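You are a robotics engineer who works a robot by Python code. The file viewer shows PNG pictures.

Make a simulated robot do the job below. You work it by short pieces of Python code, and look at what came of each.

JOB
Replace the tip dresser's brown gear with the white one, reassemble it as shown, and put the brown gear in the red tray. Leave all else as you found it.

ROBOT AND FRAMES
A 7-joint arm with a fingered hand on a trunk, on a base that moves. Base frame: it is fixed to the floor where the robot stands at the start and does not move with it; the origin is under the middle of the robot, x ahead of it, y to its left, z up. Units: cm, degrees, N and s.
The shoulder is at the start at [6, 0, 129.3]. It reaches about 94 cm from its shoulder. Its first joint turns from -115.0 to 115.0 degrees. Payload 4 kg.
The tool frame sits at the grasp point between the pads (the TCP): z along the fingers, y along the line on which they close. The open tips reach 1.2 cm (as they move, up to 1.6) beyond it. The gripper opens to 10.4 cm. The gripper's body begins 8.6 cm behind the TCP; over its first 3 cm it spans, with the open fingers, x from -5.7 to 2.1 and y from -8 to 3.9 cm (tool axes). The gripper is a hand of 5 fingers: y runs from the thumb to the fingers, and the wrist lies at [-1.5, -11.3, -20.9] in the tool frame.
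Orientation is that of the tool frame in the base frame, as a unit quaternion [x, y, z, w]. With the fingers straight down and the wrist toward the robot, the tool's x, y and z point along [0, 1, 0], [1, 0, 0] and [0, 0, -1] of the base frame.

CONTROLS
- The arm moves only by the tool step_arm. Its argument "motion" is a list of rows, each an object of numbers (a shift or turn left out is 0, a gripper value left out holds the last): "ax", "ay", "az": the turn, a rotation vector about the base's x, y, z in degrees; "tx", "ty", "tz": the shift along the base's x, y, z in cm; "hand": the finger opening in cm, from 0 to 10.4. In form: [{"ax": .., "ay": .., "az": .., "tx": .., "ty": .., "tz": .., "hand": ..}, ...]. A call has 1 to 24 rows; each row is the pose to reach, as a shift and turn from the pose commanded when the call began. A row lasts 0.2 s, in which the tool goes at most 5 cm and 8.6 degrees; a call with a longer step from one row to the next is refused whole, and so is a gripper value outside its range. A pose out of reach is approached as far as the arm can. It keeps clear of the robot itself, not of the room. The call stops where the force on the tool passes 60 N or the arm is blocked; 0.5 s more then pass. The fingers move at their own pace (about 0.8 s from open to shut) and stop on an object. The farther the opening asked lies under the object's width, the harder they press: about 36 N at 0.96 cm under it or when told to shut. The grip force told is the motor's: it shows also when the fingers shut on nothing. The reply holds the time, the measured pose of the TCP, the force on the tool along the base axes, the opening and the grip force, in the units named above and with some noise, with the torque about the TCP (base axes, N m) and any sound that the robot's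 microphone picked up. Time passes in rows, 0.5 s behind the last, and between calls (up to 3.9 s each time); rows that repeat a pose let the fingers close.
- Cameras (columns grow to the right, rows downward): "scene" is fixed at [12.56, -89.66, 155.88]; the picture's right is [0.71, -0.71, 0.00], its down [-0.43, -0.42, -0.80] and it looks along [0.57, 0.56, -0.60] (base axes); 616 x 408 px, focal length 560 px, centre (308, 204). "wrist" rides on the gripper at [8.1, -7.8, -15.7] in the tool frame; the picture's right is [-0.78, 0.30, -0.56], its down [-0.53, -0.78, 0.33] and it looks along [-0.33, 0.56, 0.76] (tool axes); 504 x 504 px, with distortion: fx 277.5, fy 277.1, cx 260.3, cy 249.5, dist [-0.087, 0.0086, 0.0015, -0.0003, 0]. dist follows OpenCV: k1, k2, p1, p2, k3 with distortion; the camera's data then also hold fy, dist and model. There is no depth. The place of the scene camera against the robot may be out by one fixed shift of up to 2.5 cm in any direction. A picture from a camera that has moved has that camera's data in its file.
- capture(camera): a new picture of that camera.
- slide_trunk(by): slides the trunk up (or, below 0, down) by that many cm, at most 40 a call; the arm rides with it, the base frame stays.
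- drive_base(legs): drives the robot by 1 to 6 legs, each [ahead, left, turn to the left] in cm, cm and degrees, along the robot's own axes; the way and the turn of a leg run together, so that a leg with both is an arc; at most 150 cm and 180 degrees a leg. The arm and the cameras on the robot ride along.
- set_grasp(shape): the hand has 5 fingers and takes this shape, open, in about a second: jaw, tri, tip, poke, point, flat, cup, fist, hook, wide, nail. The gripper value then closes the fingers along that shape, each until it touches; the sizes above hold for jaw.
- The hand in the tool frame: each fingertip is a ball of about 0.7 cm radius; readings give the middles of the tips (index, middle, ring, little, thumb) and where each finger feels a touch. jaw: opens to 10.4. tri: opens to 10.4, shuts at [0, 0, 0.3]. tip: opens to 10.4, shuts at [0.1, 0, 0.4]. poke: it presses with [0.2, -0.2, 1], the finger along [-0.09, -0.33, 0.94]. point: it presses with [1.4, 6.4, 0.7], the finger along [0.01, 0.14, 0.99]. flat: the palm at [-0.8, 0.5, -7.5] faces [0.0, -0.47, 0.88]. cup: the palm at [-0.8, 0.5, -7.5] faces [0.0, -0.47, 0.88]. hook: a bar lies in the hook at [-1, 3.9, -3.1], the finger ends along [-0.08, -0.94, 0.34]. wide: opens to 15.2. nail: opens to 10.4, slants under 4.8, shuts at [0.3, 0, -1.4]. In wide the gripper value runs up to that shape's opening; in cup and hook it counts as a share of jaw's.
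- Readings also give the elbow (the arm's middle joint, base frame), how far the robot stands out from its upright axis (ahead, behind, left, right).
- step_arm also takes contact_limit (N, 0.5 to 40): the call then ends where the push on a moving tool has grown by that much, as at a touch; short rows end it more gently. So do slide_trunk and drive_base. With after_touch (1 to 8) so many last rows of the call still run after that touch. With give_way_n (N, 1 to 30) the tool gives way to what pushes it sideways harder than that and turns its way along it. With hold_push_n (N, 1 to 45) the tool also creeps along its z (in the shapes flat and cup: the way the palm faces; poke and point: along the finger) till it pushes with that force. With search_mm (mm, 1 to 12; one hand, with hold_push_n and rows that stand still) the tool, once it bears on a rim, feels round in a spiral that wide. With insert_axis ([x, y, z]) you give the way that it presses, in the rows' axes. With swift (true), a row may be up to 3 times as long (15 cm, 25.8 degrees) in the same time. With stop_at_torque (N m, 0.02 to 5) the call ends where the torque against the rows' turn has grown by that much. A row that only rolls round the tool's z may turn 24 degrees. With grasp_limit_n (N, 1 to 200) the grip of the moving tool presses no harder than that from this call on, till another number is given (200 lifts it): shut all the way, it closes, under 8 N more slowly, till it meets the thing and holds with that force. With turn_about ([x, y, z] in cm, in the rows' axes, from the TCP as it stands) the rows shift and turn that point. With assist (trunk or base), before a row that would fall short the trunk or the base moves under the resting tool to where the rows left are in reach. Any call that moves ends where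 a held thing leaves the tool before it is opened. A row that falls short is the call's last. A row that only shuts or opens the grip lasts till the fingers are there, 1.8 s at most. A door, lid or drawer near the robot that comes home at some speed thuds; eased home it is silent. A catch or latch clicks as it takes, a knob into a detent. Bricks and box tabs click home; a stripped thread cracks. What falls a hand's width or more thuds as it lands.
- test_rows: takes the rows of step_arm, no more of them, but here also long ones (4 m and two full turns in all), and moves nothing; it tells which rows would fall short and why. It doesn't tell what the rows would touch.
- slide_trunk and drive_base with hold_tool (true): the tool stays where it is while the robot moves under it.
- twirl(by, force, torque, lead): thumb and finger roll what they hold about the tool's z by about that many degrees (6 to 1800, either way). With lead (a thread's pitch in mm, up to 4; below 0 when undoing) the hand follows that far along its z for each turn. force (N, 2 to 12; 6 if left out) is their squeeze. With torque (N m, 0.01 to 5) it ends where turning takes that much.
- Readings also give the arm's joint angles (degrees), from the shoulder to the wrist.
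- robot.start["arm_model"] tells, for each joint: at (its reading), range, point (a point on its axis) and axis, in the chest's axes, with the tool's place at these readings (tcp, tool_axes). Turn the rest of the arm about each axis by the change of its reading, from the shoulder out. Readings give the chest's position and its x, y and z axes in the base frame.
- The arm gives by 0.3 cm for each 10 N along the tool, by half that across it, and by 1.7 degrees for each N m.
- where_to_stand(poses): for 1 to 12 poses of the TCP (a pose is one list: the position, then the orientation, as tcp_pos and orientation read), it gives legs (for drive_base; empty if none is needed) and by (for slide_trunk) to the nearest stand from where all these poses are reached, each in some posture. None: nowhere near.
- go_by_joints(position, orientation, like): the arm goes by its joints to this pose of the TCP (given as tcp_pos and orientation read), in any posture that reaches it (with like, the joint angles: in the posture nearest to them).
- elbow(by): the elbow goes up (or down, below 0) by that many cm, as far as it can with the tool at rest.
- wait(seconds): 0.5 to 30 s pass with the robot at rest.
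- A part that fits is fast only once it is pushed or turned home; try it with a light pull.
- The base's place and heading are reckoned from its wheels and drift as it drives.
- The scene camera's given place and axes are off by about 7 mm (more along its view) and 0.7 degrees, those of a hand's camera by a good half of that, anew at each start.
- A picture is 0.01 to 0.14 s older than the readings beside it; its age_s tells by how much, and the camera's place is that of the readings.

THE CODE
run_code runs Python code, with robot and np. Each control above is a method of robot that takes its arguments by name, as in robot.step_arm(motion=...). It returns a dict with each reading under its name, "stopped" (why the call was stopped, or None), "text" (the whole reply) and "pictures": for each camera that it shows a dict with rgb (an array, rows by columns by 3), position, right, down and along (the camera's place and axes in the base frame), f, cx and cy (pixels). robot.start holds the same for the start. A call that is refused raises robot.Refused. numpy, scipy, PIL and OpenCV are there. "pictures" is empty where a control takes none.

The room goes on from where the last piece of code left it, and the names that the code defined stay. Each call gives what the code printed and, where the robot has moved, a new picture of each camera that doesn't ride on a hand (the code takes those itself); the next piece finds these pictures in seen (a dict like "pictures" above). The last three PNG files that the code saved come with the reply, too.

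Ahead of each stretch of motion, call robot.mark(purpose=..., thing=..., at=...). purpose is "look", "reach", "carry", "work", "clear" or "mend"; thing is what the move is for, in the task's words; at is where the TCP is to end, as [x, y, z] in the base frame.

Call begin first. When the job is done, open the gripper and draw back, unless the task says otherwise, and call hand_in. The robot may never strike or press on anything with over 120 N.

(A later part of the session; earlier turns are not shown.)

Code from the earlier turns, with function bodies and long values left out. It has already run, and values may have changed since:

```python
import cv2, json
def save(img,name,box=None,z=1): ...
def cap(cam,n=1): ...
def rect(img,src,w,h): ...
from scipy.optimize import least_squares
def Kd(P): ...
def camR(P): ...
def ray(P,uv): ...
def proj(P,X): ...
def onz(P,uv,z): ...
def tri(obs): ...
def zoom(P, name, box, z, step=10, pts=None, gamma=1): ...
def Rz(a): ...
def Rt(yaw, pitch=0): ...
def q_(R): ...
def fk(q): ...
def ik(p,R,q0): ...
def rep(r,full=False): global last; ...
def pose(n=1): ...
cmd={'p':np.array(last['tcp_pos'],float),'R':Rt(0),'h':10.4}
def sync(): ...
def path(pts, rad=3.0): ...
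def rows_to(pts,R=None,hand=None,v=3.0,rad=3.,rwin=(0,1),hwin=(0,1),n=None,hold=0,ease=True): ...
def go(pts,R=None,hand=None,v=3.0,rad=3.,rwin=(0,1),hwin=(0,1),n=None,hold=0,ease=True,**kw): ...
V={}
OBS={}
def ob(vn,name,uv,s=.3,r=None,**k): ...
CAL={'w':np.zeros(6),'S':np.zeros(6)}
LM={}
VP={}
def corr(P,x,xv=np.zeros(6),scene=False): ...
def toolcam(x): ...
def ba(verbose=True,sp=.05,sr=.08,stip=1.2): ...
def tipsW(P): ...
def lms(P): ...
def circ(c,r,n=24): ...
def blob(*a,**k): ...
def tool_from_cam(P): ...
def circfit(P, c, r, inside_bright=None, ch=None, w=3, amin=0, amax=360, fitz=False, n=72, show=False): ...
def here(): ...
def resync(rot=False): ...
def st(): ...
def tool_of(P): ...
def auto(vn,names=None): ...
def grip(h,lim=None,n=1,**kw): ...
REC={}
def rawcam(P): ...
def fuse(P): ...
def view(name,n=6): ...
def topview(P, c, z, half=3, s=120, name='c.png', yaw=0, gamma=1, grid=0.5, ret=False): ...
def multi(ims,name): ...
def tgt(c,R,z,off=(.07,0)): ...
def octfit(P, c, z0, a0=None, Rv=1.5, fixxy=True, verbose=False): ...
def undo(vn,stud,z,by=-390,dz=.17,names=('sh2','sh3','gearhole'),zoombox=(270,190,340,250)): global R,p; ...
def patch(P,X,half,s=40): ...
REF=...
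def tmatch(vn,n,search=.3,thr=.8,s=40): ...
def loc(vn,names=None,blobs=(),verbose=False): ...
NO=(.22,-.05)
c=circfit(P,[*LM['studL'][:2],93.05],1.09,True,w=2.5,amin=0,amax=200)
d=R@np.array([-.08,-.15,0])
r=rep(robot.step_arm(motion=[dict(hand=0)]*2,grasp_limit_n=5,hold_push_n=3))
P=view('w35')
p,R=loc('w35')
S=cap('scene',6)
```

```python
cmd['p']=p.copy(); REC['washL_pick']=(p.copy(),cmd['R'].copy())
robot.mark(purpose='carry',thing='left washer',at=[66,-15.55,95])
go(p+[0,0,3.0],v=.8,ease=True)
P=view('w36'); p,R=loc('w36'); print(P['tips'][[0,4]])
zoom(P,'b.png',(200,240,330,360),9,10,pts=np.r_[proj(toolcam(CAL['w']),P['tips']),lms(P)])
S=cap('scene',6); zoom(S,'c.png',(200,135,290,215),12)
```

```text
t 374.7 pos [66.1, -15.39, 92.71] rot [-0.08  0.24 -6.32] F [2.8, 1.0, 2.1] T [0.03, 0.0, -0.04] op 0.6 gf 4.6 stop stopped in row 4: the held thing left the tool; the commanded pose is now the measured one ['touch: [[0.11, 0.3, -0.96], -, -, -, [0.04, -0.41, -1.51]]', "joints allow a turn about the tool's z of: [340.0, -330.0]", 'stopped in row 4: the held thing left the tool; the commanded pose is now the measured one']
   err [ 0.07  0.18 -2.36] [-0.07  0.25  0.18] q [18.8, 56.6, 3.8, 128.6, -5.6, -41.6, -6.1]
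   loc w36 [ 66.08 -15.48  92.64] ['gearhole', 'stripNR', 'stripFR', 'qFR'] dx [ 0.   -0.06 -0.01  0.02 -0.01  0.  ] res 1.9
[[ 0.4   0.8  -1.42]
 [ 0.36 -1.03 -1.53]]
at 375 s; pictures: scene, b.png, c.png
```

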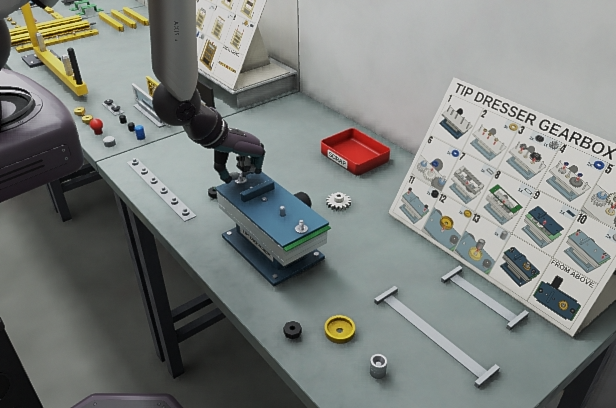

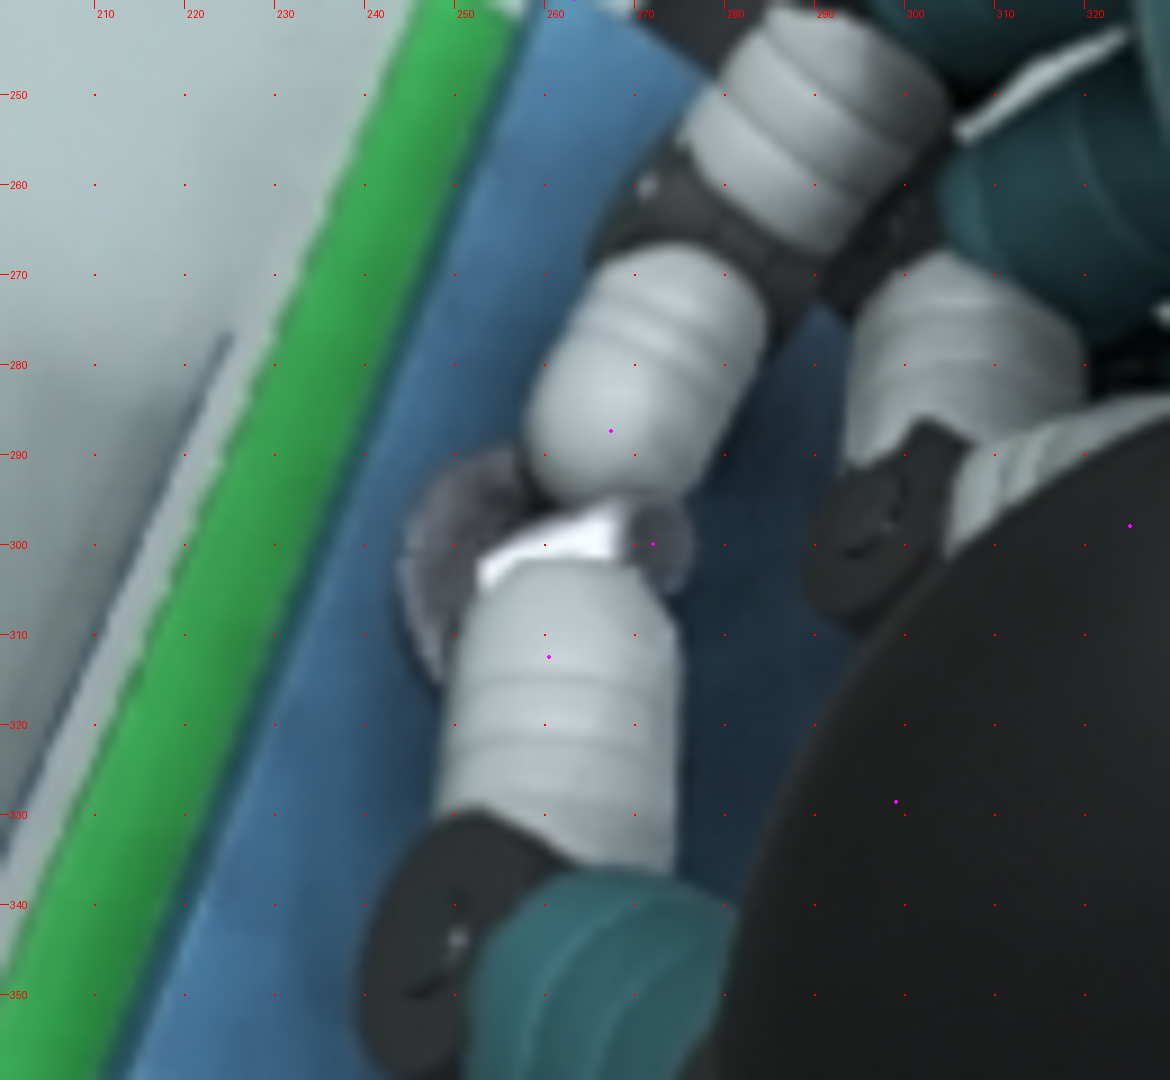

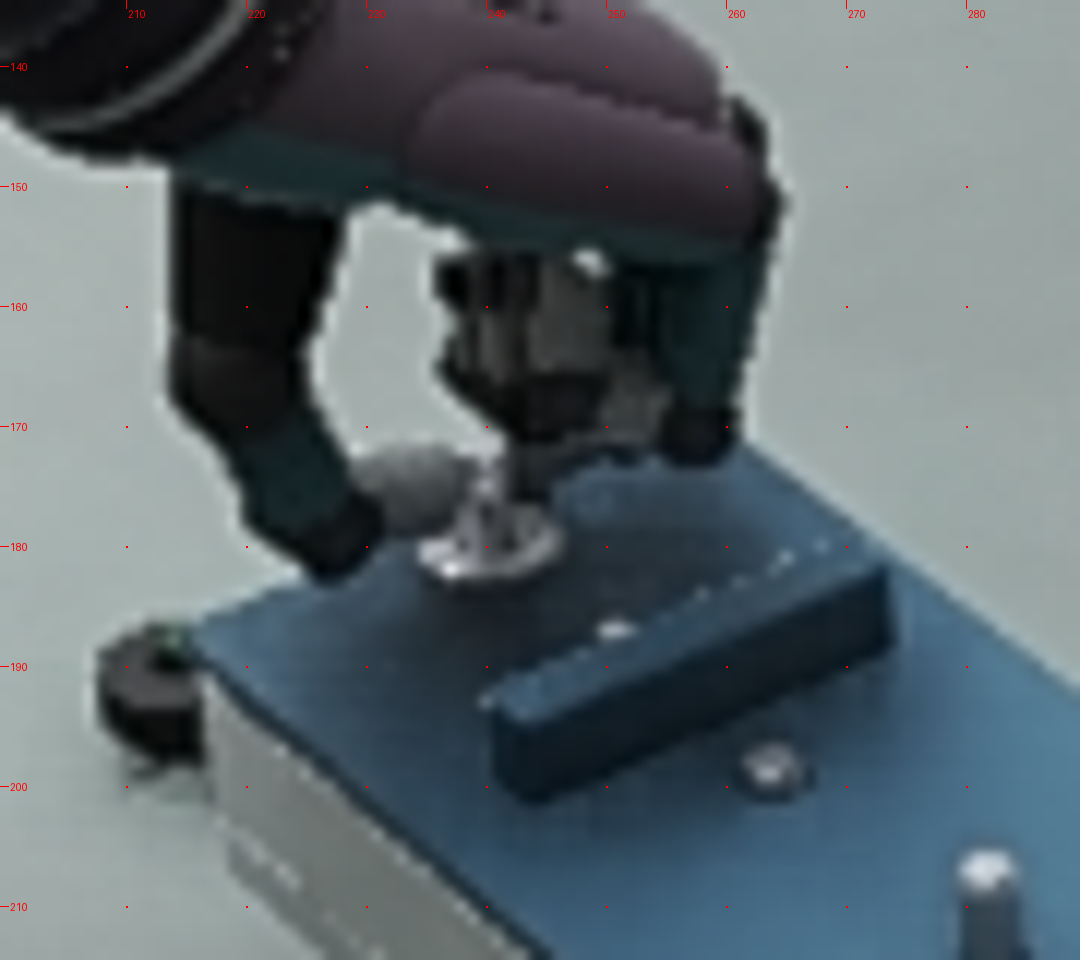

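```python
def at(X,R,off): return np.array(X,float)-R@np.array(off,float)
cmd['p']=p.copy()
RN=Rt(-6.5,4)
robot.mark(purpose='mend',thing='left washer',at=[66,-15.55,92.1])
grip(2.5)
go(at([66.0,-15.36,92.65+.3],RN,(.22,-.03,-.64)),RN,n=2)
P=view('w37'); p,R=loc('w37')
c=circfit(P,[*LM['studL'][:2],92.98],1.09,True,w=2.5,amin=20,amax=160);print(c,R.T@(c[0]-p),R.T@(np.r_[LM['studL'][:2],92.95]-p),P['tips'][[0,4]])
zoom(P,'b.png',(200,240,330,360),9,10,pts=np.r_[proj(toolcam(CAL['w']),P['tips']),lms(P)])
```

```text
t 376.1 pos [65.9, -15.46, 92.52] rot [-0.08  0.24 -6.32] F [-0.4, -1.4, 0.5] T [0.02, 0.0, 0.0] op 2.49 gf 0.1 stop None ['mean force: [0.96, -0.03, 0.65]', "joints allow a turn about the tool's z of: [340.0, -330.0]"]
   tips [[0.3, 2.04, -1.44], [0.23, -2.07, -1.51]]
t 377.3 pos [65.85, -15.68, 92.16] rot [-0.24 -3.65 -6.32] F [-0.1, -0.6, -0.2] T [-0.04, 0.02, -0.02] op 2.49 gf 0.1 stop None ["joints allow a turn about the tool's z of: [340.0, -330.0]"]
   err [-0.2  -0.09 -0.15] [-0.    0.35  0.17] q [19.5, 59.5, 3.6, 129.6, -6.6, -49.2, -6.4]
   loc w37 [ 65.89 -15.59  92.22] ['boltNL', 'boltNR', 'covNL', 'stripNR', 'stripFR', 'qFR'] dx [-0.01 -0.01 -0.01 -0.03  0.01 -0.07] res 1.7
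(array([ 65.96, -15.47,  92.98]), 1.119, 0.011, 72) [ 0.13  0.1  -0.75] [ 0.25  0.12 -0.72] [[ 0.3   2.04 -1.44]
 [ 0.23 -2.07 -1.51]]
at 377 s; pictures: scene, b.png
```

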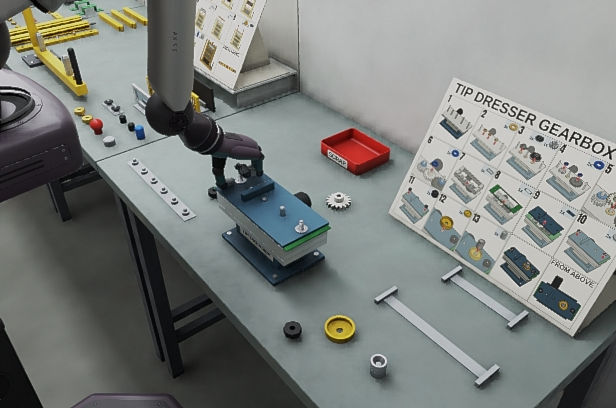

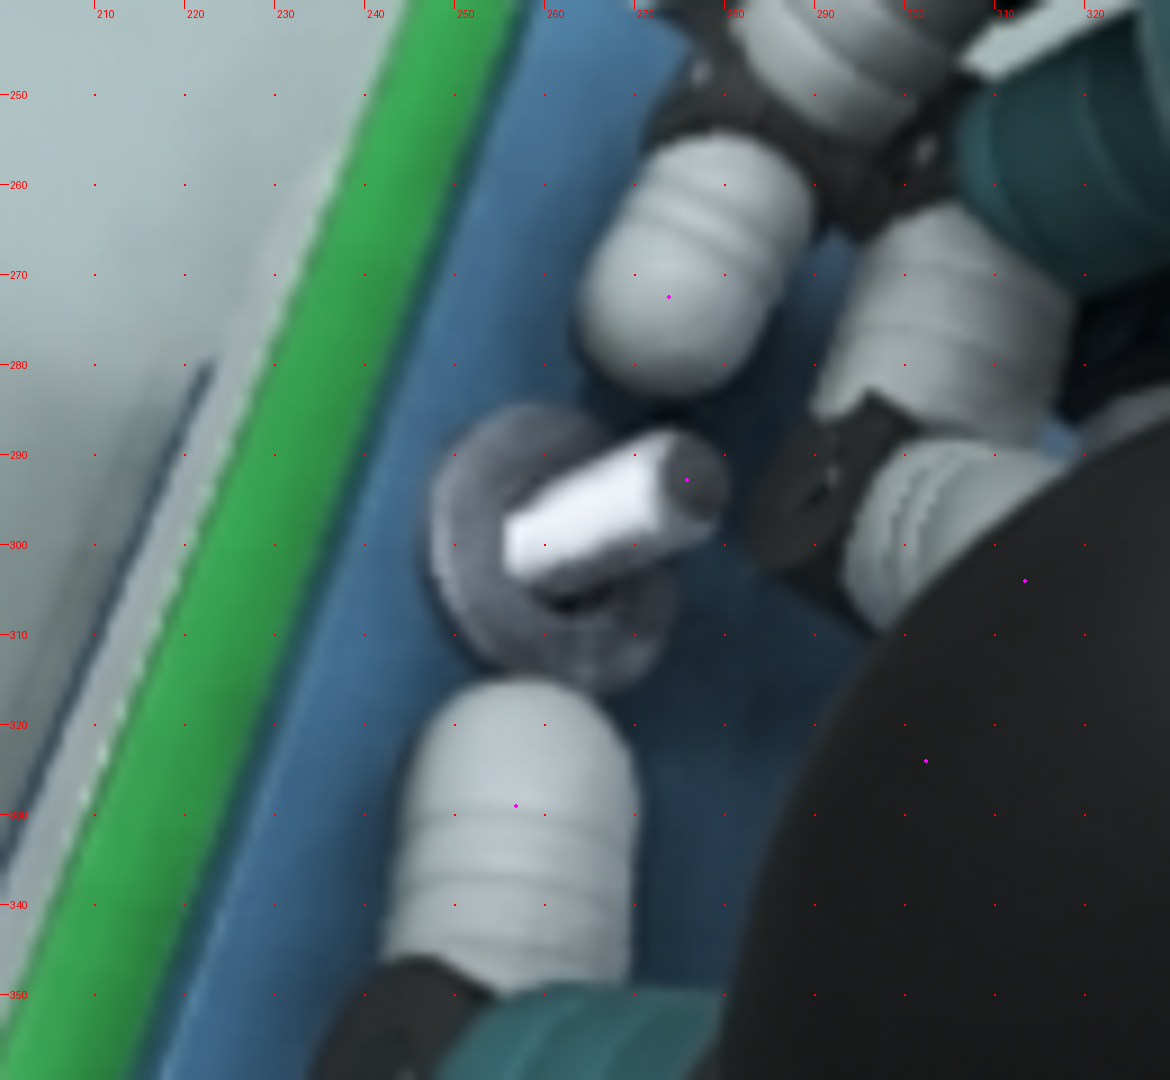

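```python
r=rep(robot.step_arm(motion=[dict(tx=.1,ty=-.03)]*5,hold_push_n=4)); print(r['fingertips'])
```

```text
t 378.4 pos [65.94, -15.67, 91.87] rot [-0.16 -3.57 -6.32] F [-1.4, 0.4, 4.3] T [-0.02, 0.08, -0.01] op 2.5 gf 0.2 stop None ['mean force: [-1.07, 0.46, 3.11]', 'touch: [-, -, -, -, [-0.07, -2.13, -0.78]]', "joints allow a turn about the tool's z of: [340.0, -330.0]"]
[[0.3, 2.04, -1.44], [-0.95, -0.41, -4.69], [-2.53, -0.73, -5.55], [-3.6, -0.77, -6.24], [0.18, -1.95, -1.62]]
at 378 s; pictures: scene
```

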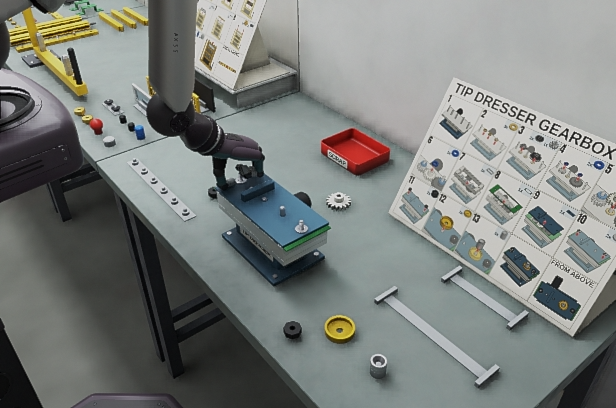

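```python
r=rep(robot.step_arm(motion=[dict(hand=0)],grasp_limit_n=5,hold_push_n=4)); print(r['fingertips'])
P=view('w38'); p,R=loc('w38')
zoom(P,'b.png',(200,240,330,360),9,10,pts=np.r_[proj(toolcam(CAL['w']),P['tips']),lms(P)])
S=cap('scene',6); zoom(S,'c.png',(200,135,290,215),12)
```

```text
t 379.7 pos [65.95, -15.68, 91.9] rot [-0.24 -3.65 -6.32] F [0.0, -0.3, 3.3] T [0.0, 0.01, -0.02] op 1.48 gf 5.2 stop None ['touch: [[0.18, 1.01, -0.68], -, -, -, [0.08, -1.08, -0.83]]', "joints allow a turn about the tool's z of: [340.0, -330.0]"]
[[0.23, 1.37, -1.41], [-0.91, -0.44, -5.42], [-2.51, -0.76, -6.08], [-3.57, -0.73, -6.51], [0.28, -1.59, -1.46]]
   loc w38 [ 66.03 -15.65  92.03] ['boltNL', 'boltNR', 'stripNR', 'stripFR', 'qFR'] dx [ 0.01  0.    0.04  0.    0.03 -0.06] res 0.8
at 380 s; pictures: scene, b.png, c.png
```

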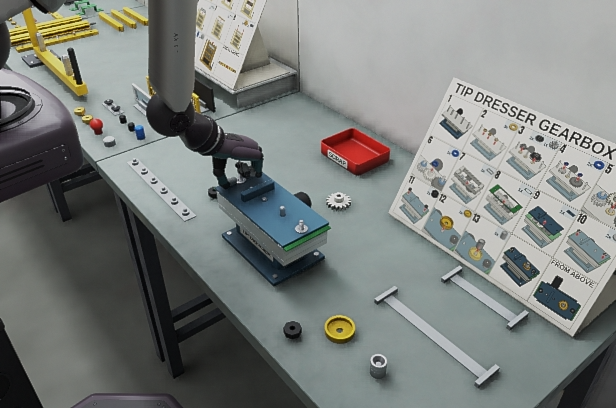

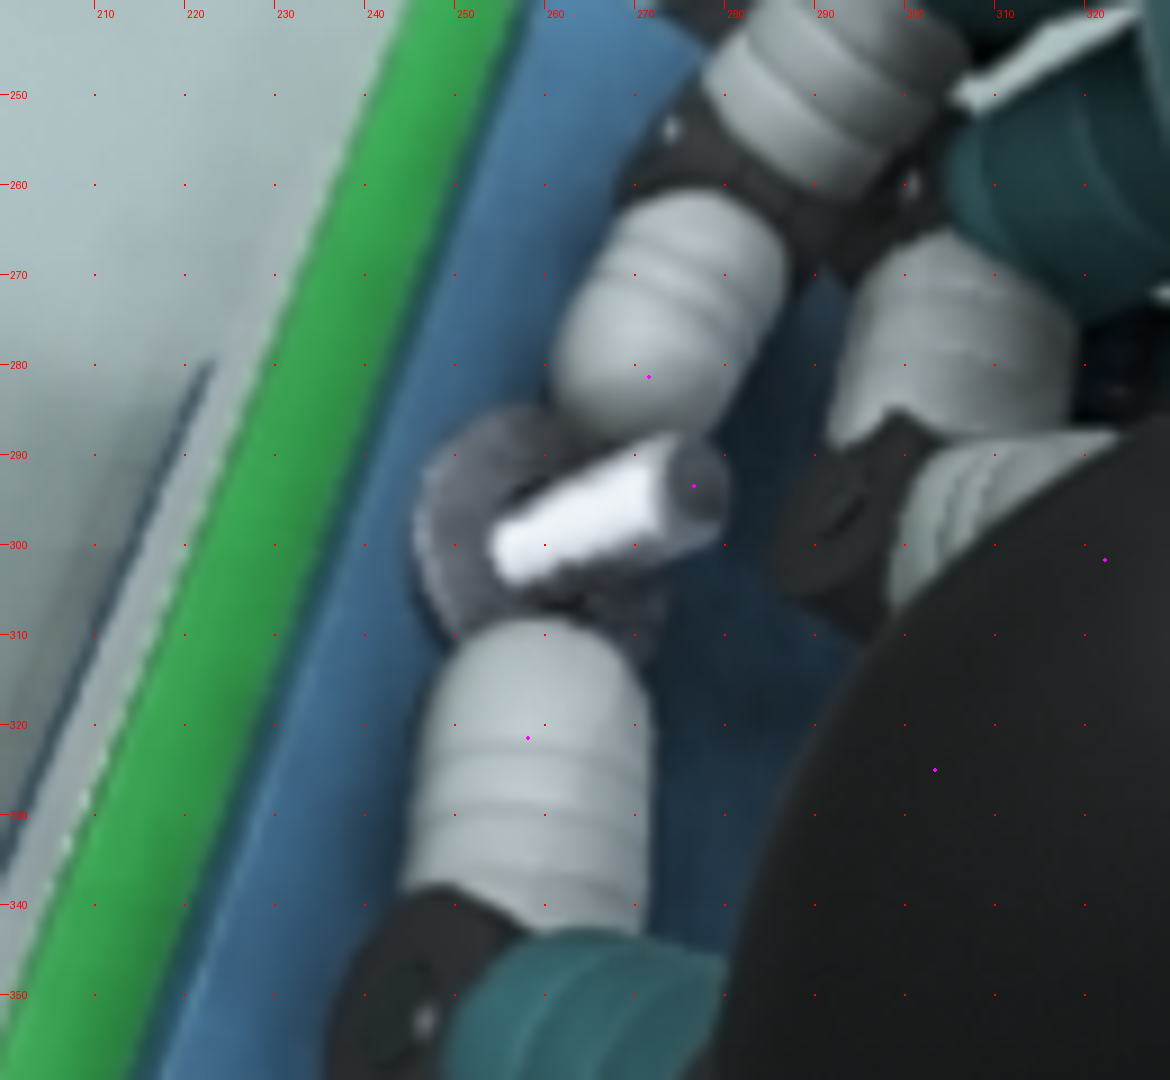

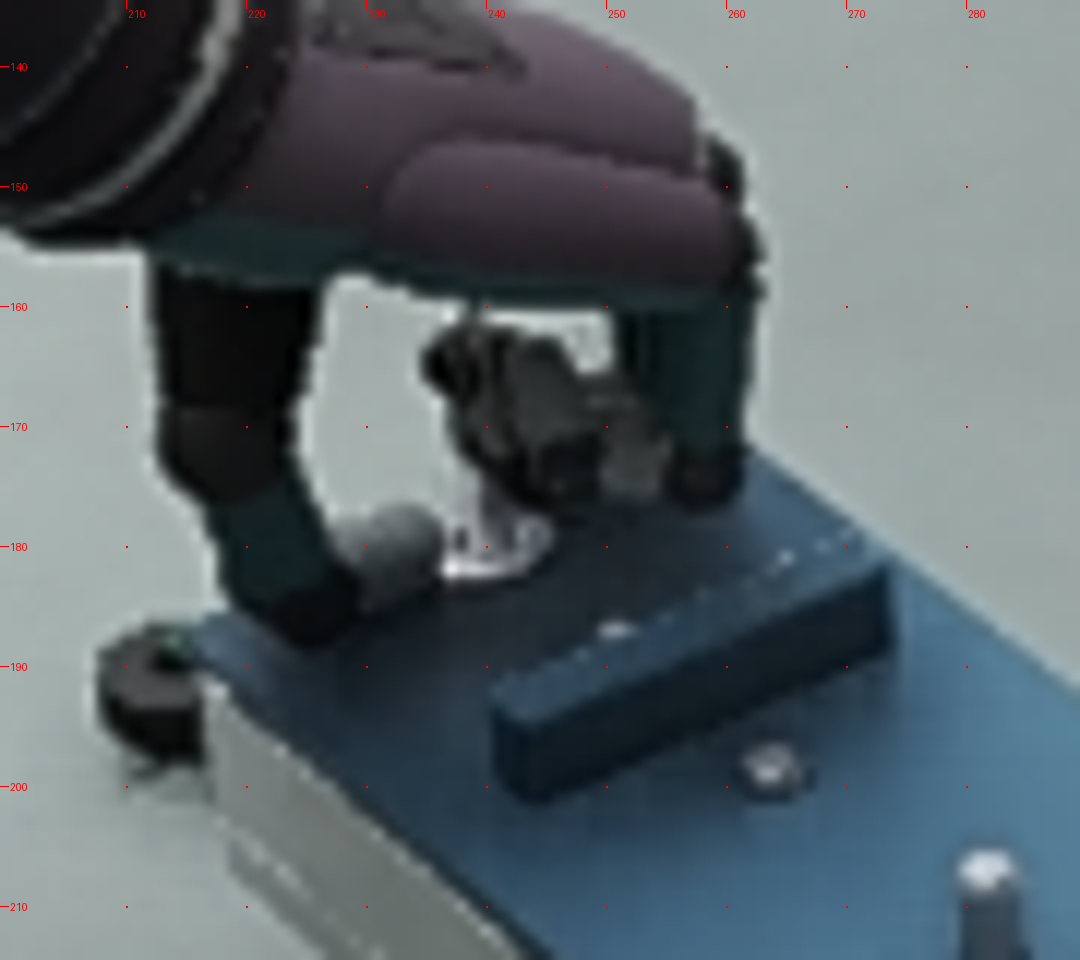

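```python
cmd['p']=p.copy(); REC['washL_pick']=(p.copy(),cmd['R'].copy())
robot.mark(purpose='carry',thing='left washer',at=[66,-15.6,95])
r=rep(robot.step_arm(motion=[dict(tz=z) for z in (.3,.8,1.5,2.2,2.8,3.0)])); cmd['p'][2]+=3
P=view('w39'); p,R=loc('w39'); print(P['tips'][[0,4]])
zoom(P,'b.png',(200,240,330,360),9,10,pts=np.r_[proj(toolcam(CAL['w']),P['tips']),lms(P)])
S=cap('scene',6); zoom(S,'c.png',(200,135,290,215),12)
```

```text
t 381.4 pos [66.06, -15.5, 95.04] rot [-0.24 -3.65 -6.32] F [-1.4, -0.1, -0.1] T [0.02, 0.0, 0.03] op 1.39 gf 4.9 stop None ['touch: [[0.22, 0.92, -0.78], -, -, -, [0.08, -1.18, -0.86]]', "joints allow a turn about the tool's z of: [340.0, -330.0]"]
   loc w39 [ 66.07 -15.57  95.  ] ['boltNL', 'boltNR', 'gearhole', 'stripNR', 'stripFR', 'qFR'] dx [-0.01 -0.02 -0.   -0.   -0.01 -0.05] res 2.2
[[ 0.31  1.41 -1.27]
 [ 0.28 -1.59 -1.46]]
at 381 s; pictures: scene, b.png, c.png
```

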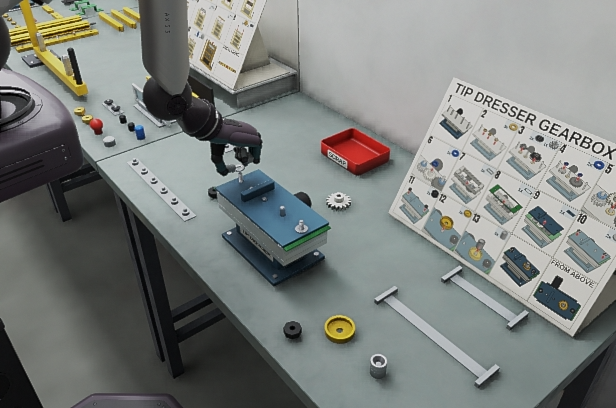

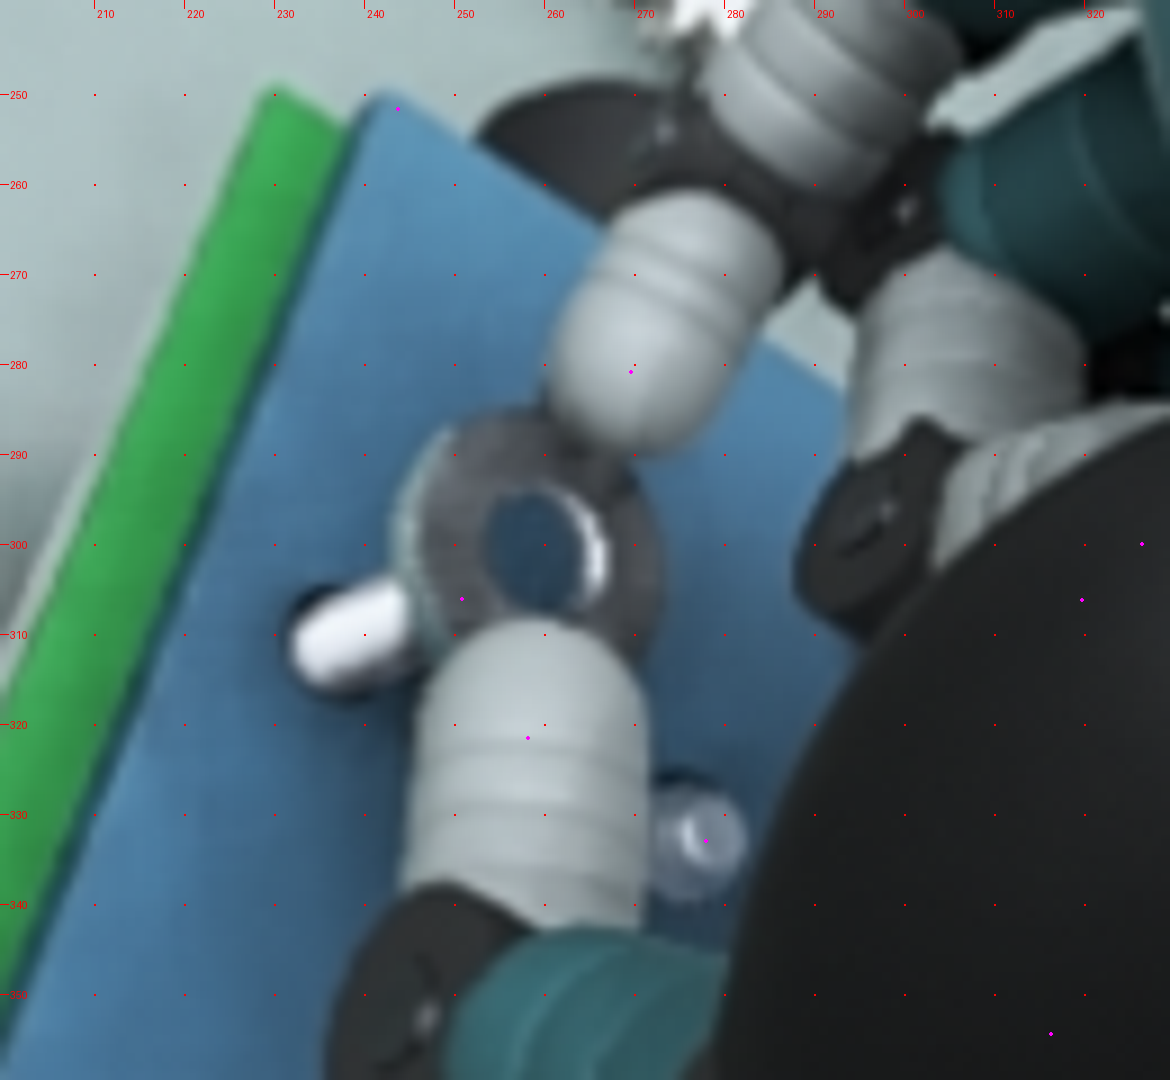

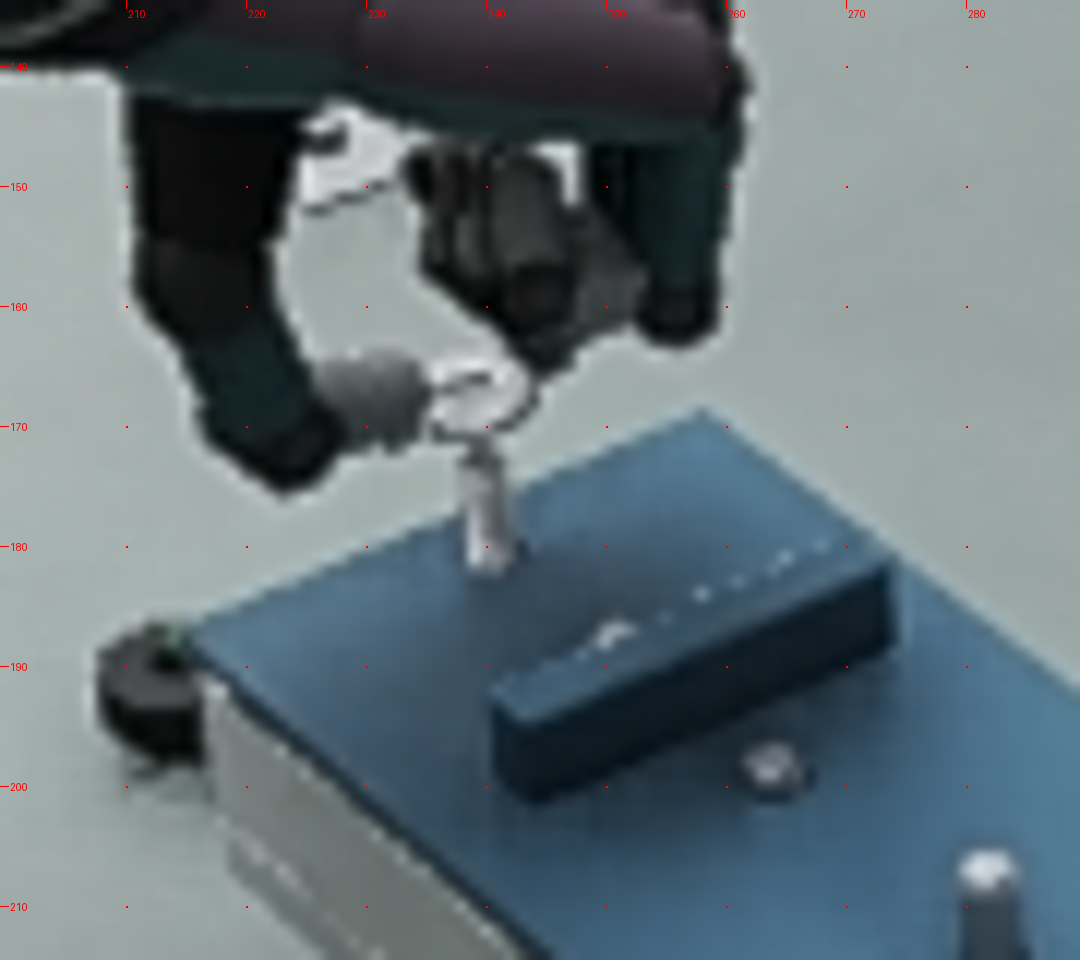

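```python
c=circfit(V['w39'],[*LM['studL'][:2],95.0+.92],.5,None,w=2);print(c,R.T@(c[0]-p))
cmd['p']=p.copy()
robot.mark(purpose='carry',thing='left washer',at=[76.5,-4,81.6])
go([p+[0,0,1.5],[76.5,-4,96],[76.5,-4,82.5]],v=3.0,rad=3)
go([76.5,-4,81.0],v=.25,ease=False,contact_limit=1.8)
P=view('w40')
zoom(P,'b.png',(200,240,330,360),9,10,pts=np.r_[proj(toolcam(CAL['w']),P['tips'])])
```

```text
(array([ 66.  , -15.22,  95.92]), 0.539, 0.009, 57) [ 0.33 -0.06 -0.93]
t 384.7 pos [76.46, -4.05, 82.55] rot [-0.24 -3.65 -6.32] F [-0.6, -0.3, -0.5] T [-0.01, -0.01, 0.0] op 1.39 gf 5.1 stop None ['touch: [[0.21, 0.86, -0.84], -, -, -, [0.0, -1.07, -0.79]]', "joints allow a turn about the tool's z of: [320.0, -60.0]"]
   err [-0.04 -0.05  0.05] [-0.    0.35  0.17] q [-3.1, 76.1, 5.1, 102.9, 16.5, -40.9, -7.8]
t 386.5 pos [76.52, -4.07, 81.44] rot [-0.24 -3.65 -6.32] F [1.0, 0.3, 0.5] T [-0.03, -0.01, 0.05] op 1.38 gf 4.8 stop stopped in row 6: the force on the tool changed by as much as was asked; the commanded pose now lies on the row's line, as far along as the tool got ['touch: [[0.18, 0.93, -0.9], -, -, -, [0.11, -1.08, -0.78]]', "joints allow a turn about the tool's z of: [320.0, -60.0]", "stopped in row 6: the force on the tool changed by as much as was asked; the commanded pose now lies on the row's line, as far along as the tool got"]
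   err [ 0.02 -0.07  0.44] [-0.    0.35  0.17] q [-3.2, 77.8, 5.0, 101.6, 16.3, -41.1, -7.6]
at 386 s; pictures: scene, b.png
```

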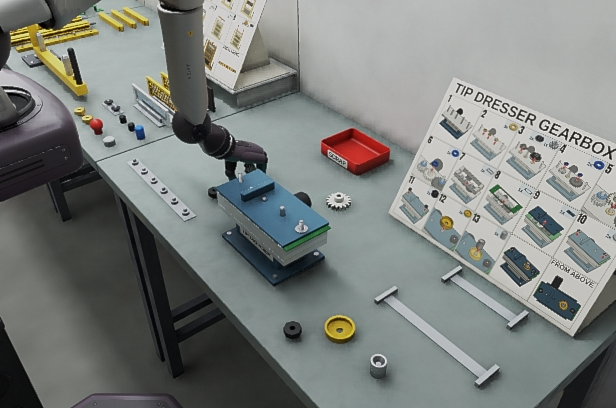

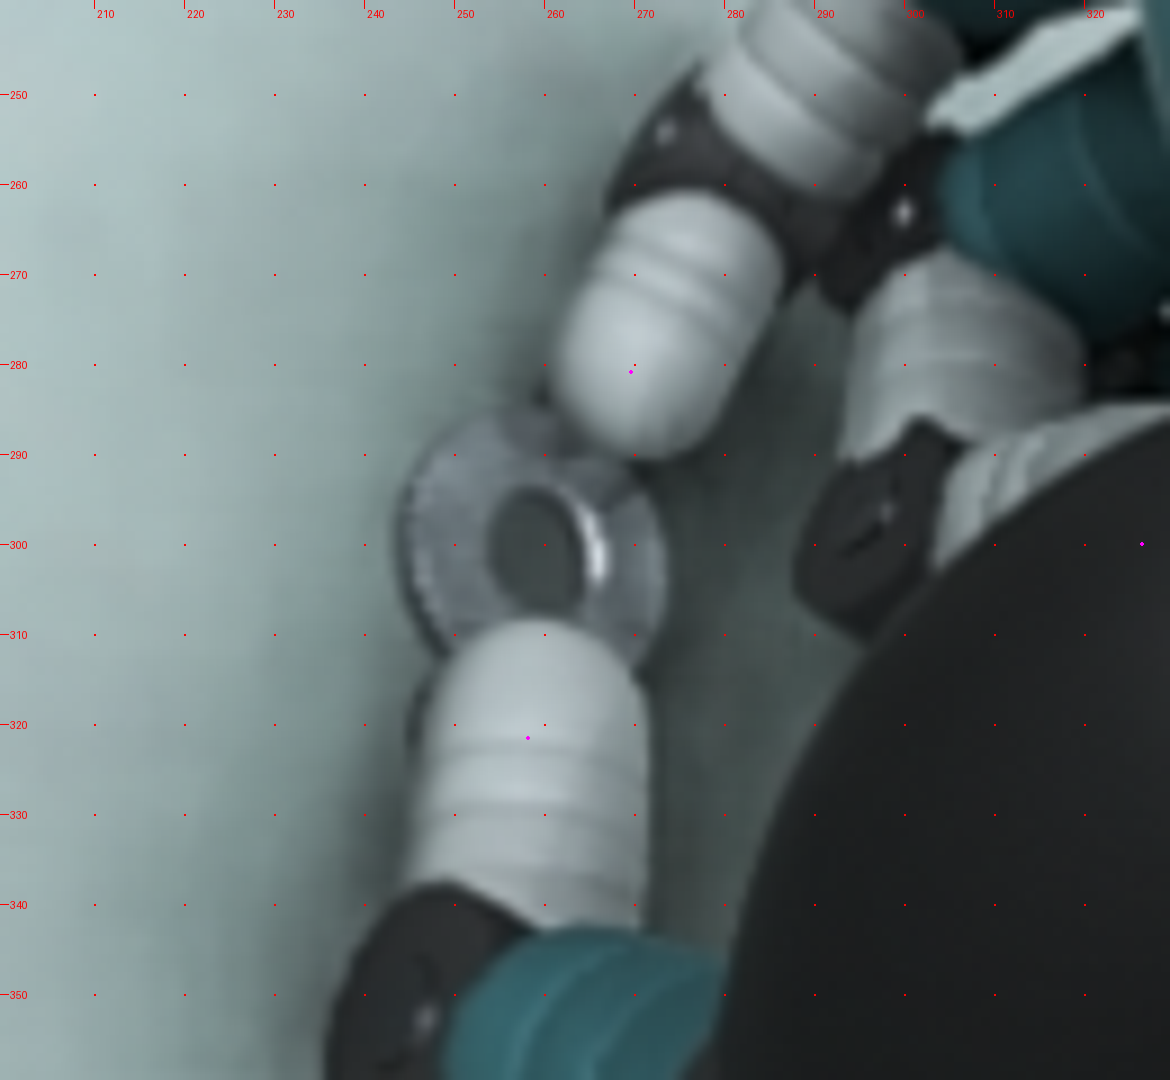

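```python
REC['washL_park']=(np.array([76.5,-4,81.44]),RN)
cmd['p']=np.array([76.5,-4,81.46])
robot.mark(purpose='clear',thing='left washer',at=[76.5,-4,86])
grip(2.5)
robot.mark(purpose='reach',thing='right washer',at=[63.9,-34.65,92.1])
NO3=(.2,-.05,-.64)
t=at([63.91,-34.45,92.75+.45],RN,NO3)
go([[76.5,-4,97.5],[t[0],t[1],97.5],[t[0],t[1],94.8]],v=3.8,rad=3.5)
P=view('w41'); p,R=loc('w41',blobs=('sh2','sh3','gearhole'))
c=circfit(P,[*LM['studR'][:2],93.05],1.09,True,w=2.5,amin=0,amax=200);print(c,R.T@(c[0]-p),P['tips'][[0,4]])
zoom(P,'b.png',(200,240,330,360),9,10,pts=np.r_[proj(toolcam(CAL['w']),P['tips']),lms(P)])
```

```text
t 388.0 pos [76.52, -4.07, 81.45] rot [-0.24 -3.65 -6.32] F [0.4, -0.7, 0.6] T [0.04, 0.0, 0.0] op 2.48 gf 0.1 stop None ['mean force: [-0.03, 0.14, 0.02]', "joints allow a turn about the tool's z of: [320.0, -60.0]"]
   tips [[0.22, 1.99, -1.22], [0.35, -2.12, -1.52]]
t 392.9 pos [63.91, -34.7, 94.82] rot [-0.16 -3.57 -6.32] F [0.0, -0.7, 0.2] T [-0.03, -0.02, 0.04] op 2.49 gf 0.0 stop None ["joints allow a turn about the tool's z of: [360.0, -300.0]"]
   err [-0.07 -0.04  0.02] [0.08 0.43 0.18] q [57.1, 54.5, 8.2, 117.3, -49.0, -30.0, 3.0]
   loc w41 [ 63.91 -34.65  94.84] ['boltNR', 'gearhole', 'sh2', 'sh3'] dx [-0.07  0.01 -0.05  0.01 -0.01 -0.04] res 2.2
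(array([ 63.92, -34.44,  93.05]), 1.08, 0.008, 72) [ 0.21 -0.13  1.78] [[ 0.22  1.99 -1.22]
 [ 0.35 -2.12 -1.52]]
at 393 s; pictures: scene, b.png
```

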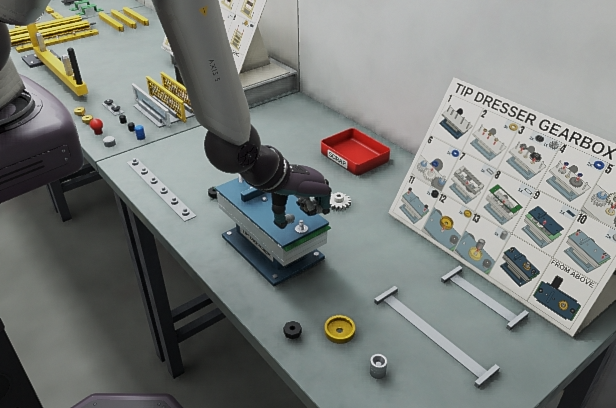

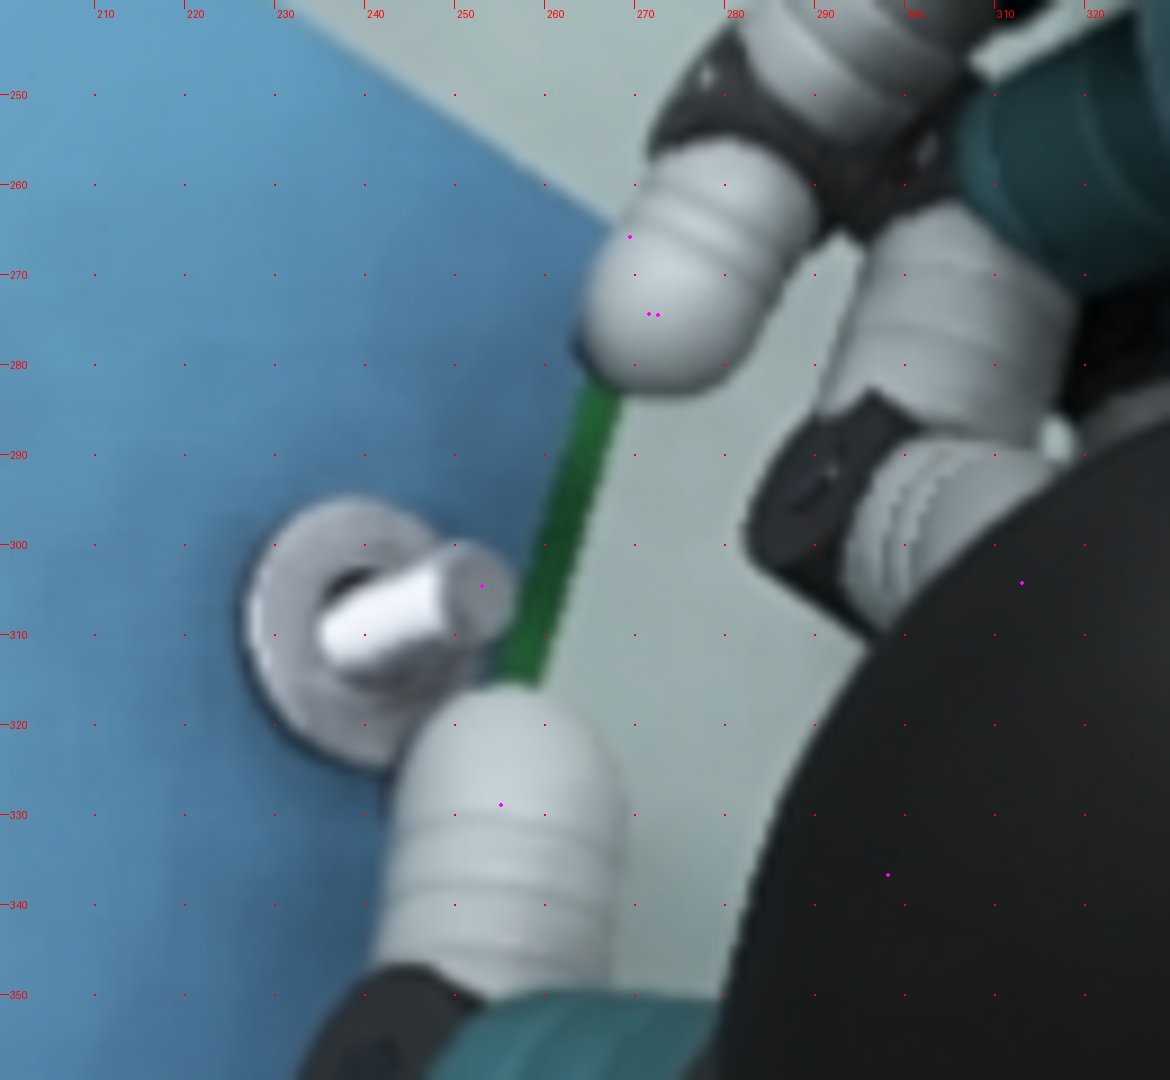

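```python
cmd['p']=p.copy()
go(at([63.91,-34.45,92.75+.3],RN,NO3),v=.9,contact_limit=3)
r=rep(robot.step_arm(motion=[{}]*5,hold_push_n=4))
P=view('w42'); p,R=loc('w42',blobs=('sh2','sh3','gearhole'))
c=circfit(P,[*LM['studR'][:2],93.05],1.09,True,w=2.5,amin=20,amax=160);print(c,R.T@(c[0]-p),R.T@(np.r_[LM['studR'][:2],93.05]-p))
zoom(P,'b.png',(200,240,330,360),9,10,pts=np.r_[proj(toolcam(CAL['w']),P['tips']),lms(P)])
```

```text
t 394.6 pos [64.04, -34.66, 92.41] rot [-0.16 -3.57 -6.32] F [-0.3, -0.3, 0.3] T [0.0, 0.0, 0.0] op 2.49 gf 0.1 stop None ["joints allow a turn about the tool's z of: [360.0, -300.0]"]
   err [ 0.06 -0.   -0.01] [0.08 0.43 0.18] q [55.9, 58.9, 6.8, 115.2, -46.9, -32.2, 0.6]
t 395.8 pos [63.99, -34.63, 91.99] rot [-0.08 -3.49 -6.25] F [-0.8, 0.7, 3.8] T [0.01, 0.08, 0.02] op 2.48 gf 0.0 stop None ['mean force: [-0.29, 0.55, 1.39]', 'touch: [-, -, -, -, [-0.09, -2.26, -0.78]]', "joints allow a turn about the tool's z of: [360.0, -300.0]"]
   loc w42 [ 63.98 -34.62  92.  ] ['boltNR', 'gearhole', 'sh2', 'sh3'] dx [-0.02 -0.02 -0.02  0.01  0.03  0.04] res 1.2
(array([ 63.9 , -34.44,  93.05]), 1.093, 0.01, 72) [ 0.17 -0.03 -1.05] [ 0.16 -0.06 -1.06]
at 396 s; pictures: scene, b.png
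```

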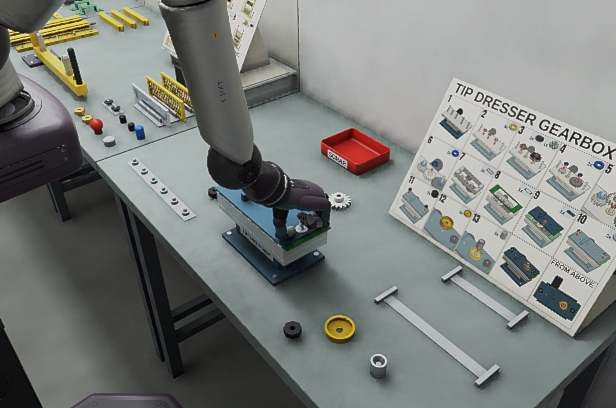

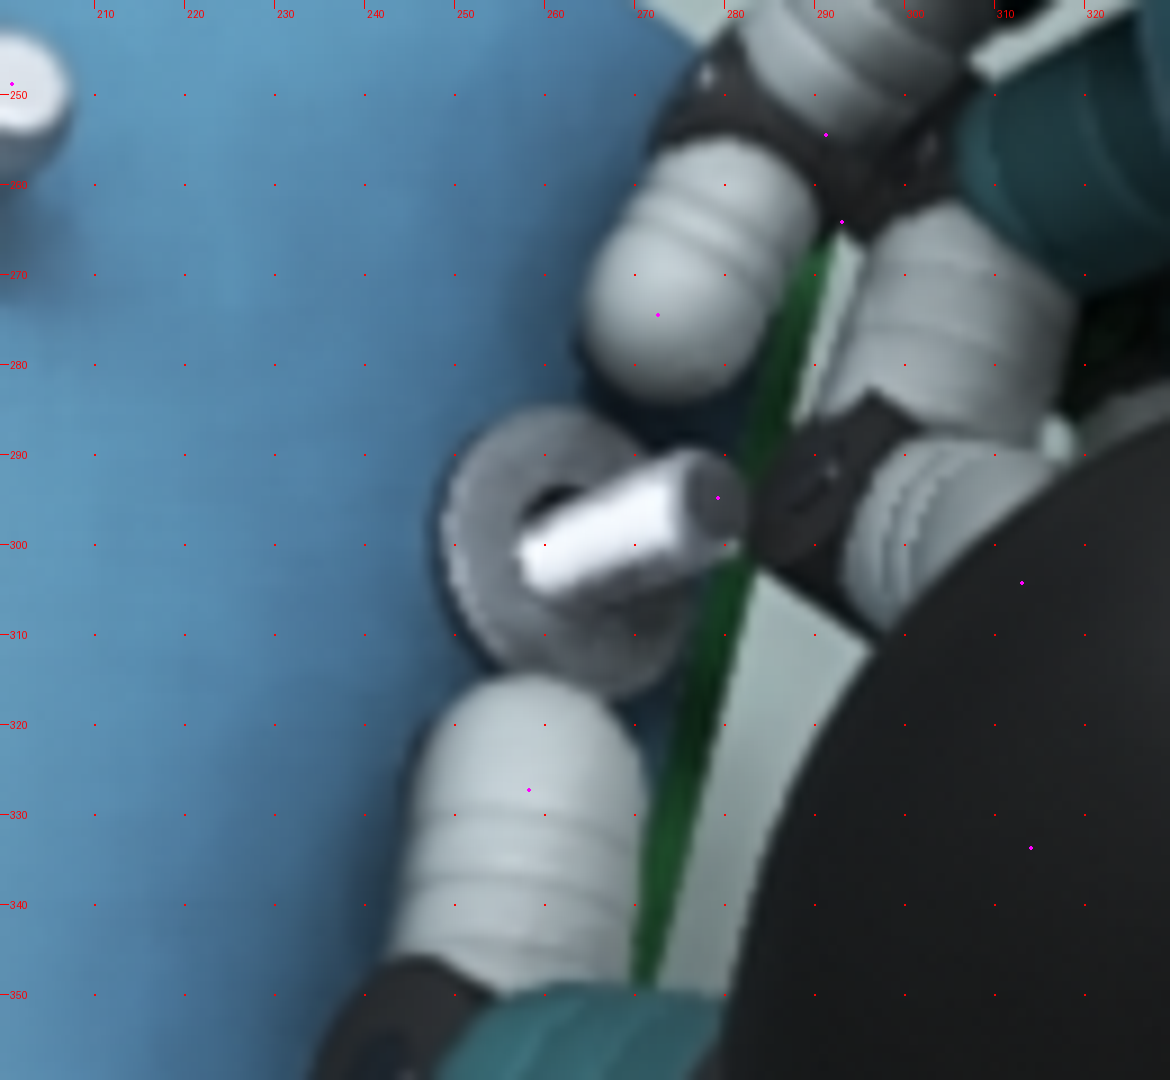

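```python
r=rep(robot.step_arm(motion=[dict(hand=0)],grasp_limit_n=5,hold_push_n=4))
cmd['p']=p.copy(); REC['washR_pick']=(p.copy(),RN)
if 1.3<r['opening']<1.8:
    robot.mark(purpose='carry',thing='right washer',at=[64,-34.6,95])
    r=rep(robot.step_arm(motion=[dict(tz=z) for z in (.3,.8,1.5,2.2,2.8,3.0)])); cmd['p'][2]+=3
P=view('w43'); p,R=loc('w43',blobs=('sh2','sh3','gearhole'))
zoom(P,'b.png',(200,240,330,360),9,10,pts=np.r_[proj(toolcam(CAL['w']),P['tips']),lms(P)])
```

```text
t 397.2 pos [64.07, -34.73, 92.0] rot [-0.24 -3.65 -6.25] F [1.8, -1.8, 2.3] T [-0.02, 0.02, 0.04] op 1.32 gf 5.1 stop None ['touch: [[0.2, 0.79, -0.92], -, -, -, [0.49, -1.13, -1.0]]', "joints allow a turn about the tool's z of: [360.0, -300.0]"]
t 399.1 pos [63.96, -34.59, 94.69] rot [-0.24 -3.65 -6.25] F [-0.4, 0.2, 0.0] T [0.0, 0.02, -0.02] op 0.78 gf 4.9 stop None ['touch: [[0.4, 0.7, -0.92], -, -, -, [0.23, -1.08, -0.81]]', "joints allow a turn about the tool's z of: [360.0, -300.0]"]
   loc w43 [ 63.99 -34.63  94.78] ['gearhole', 'sh2', 'sh3'] dx [-0.02 -0.02  0.06  0.    0.02 -0.01] res 0.9
at 399 s; pictures: scene, b.png
```

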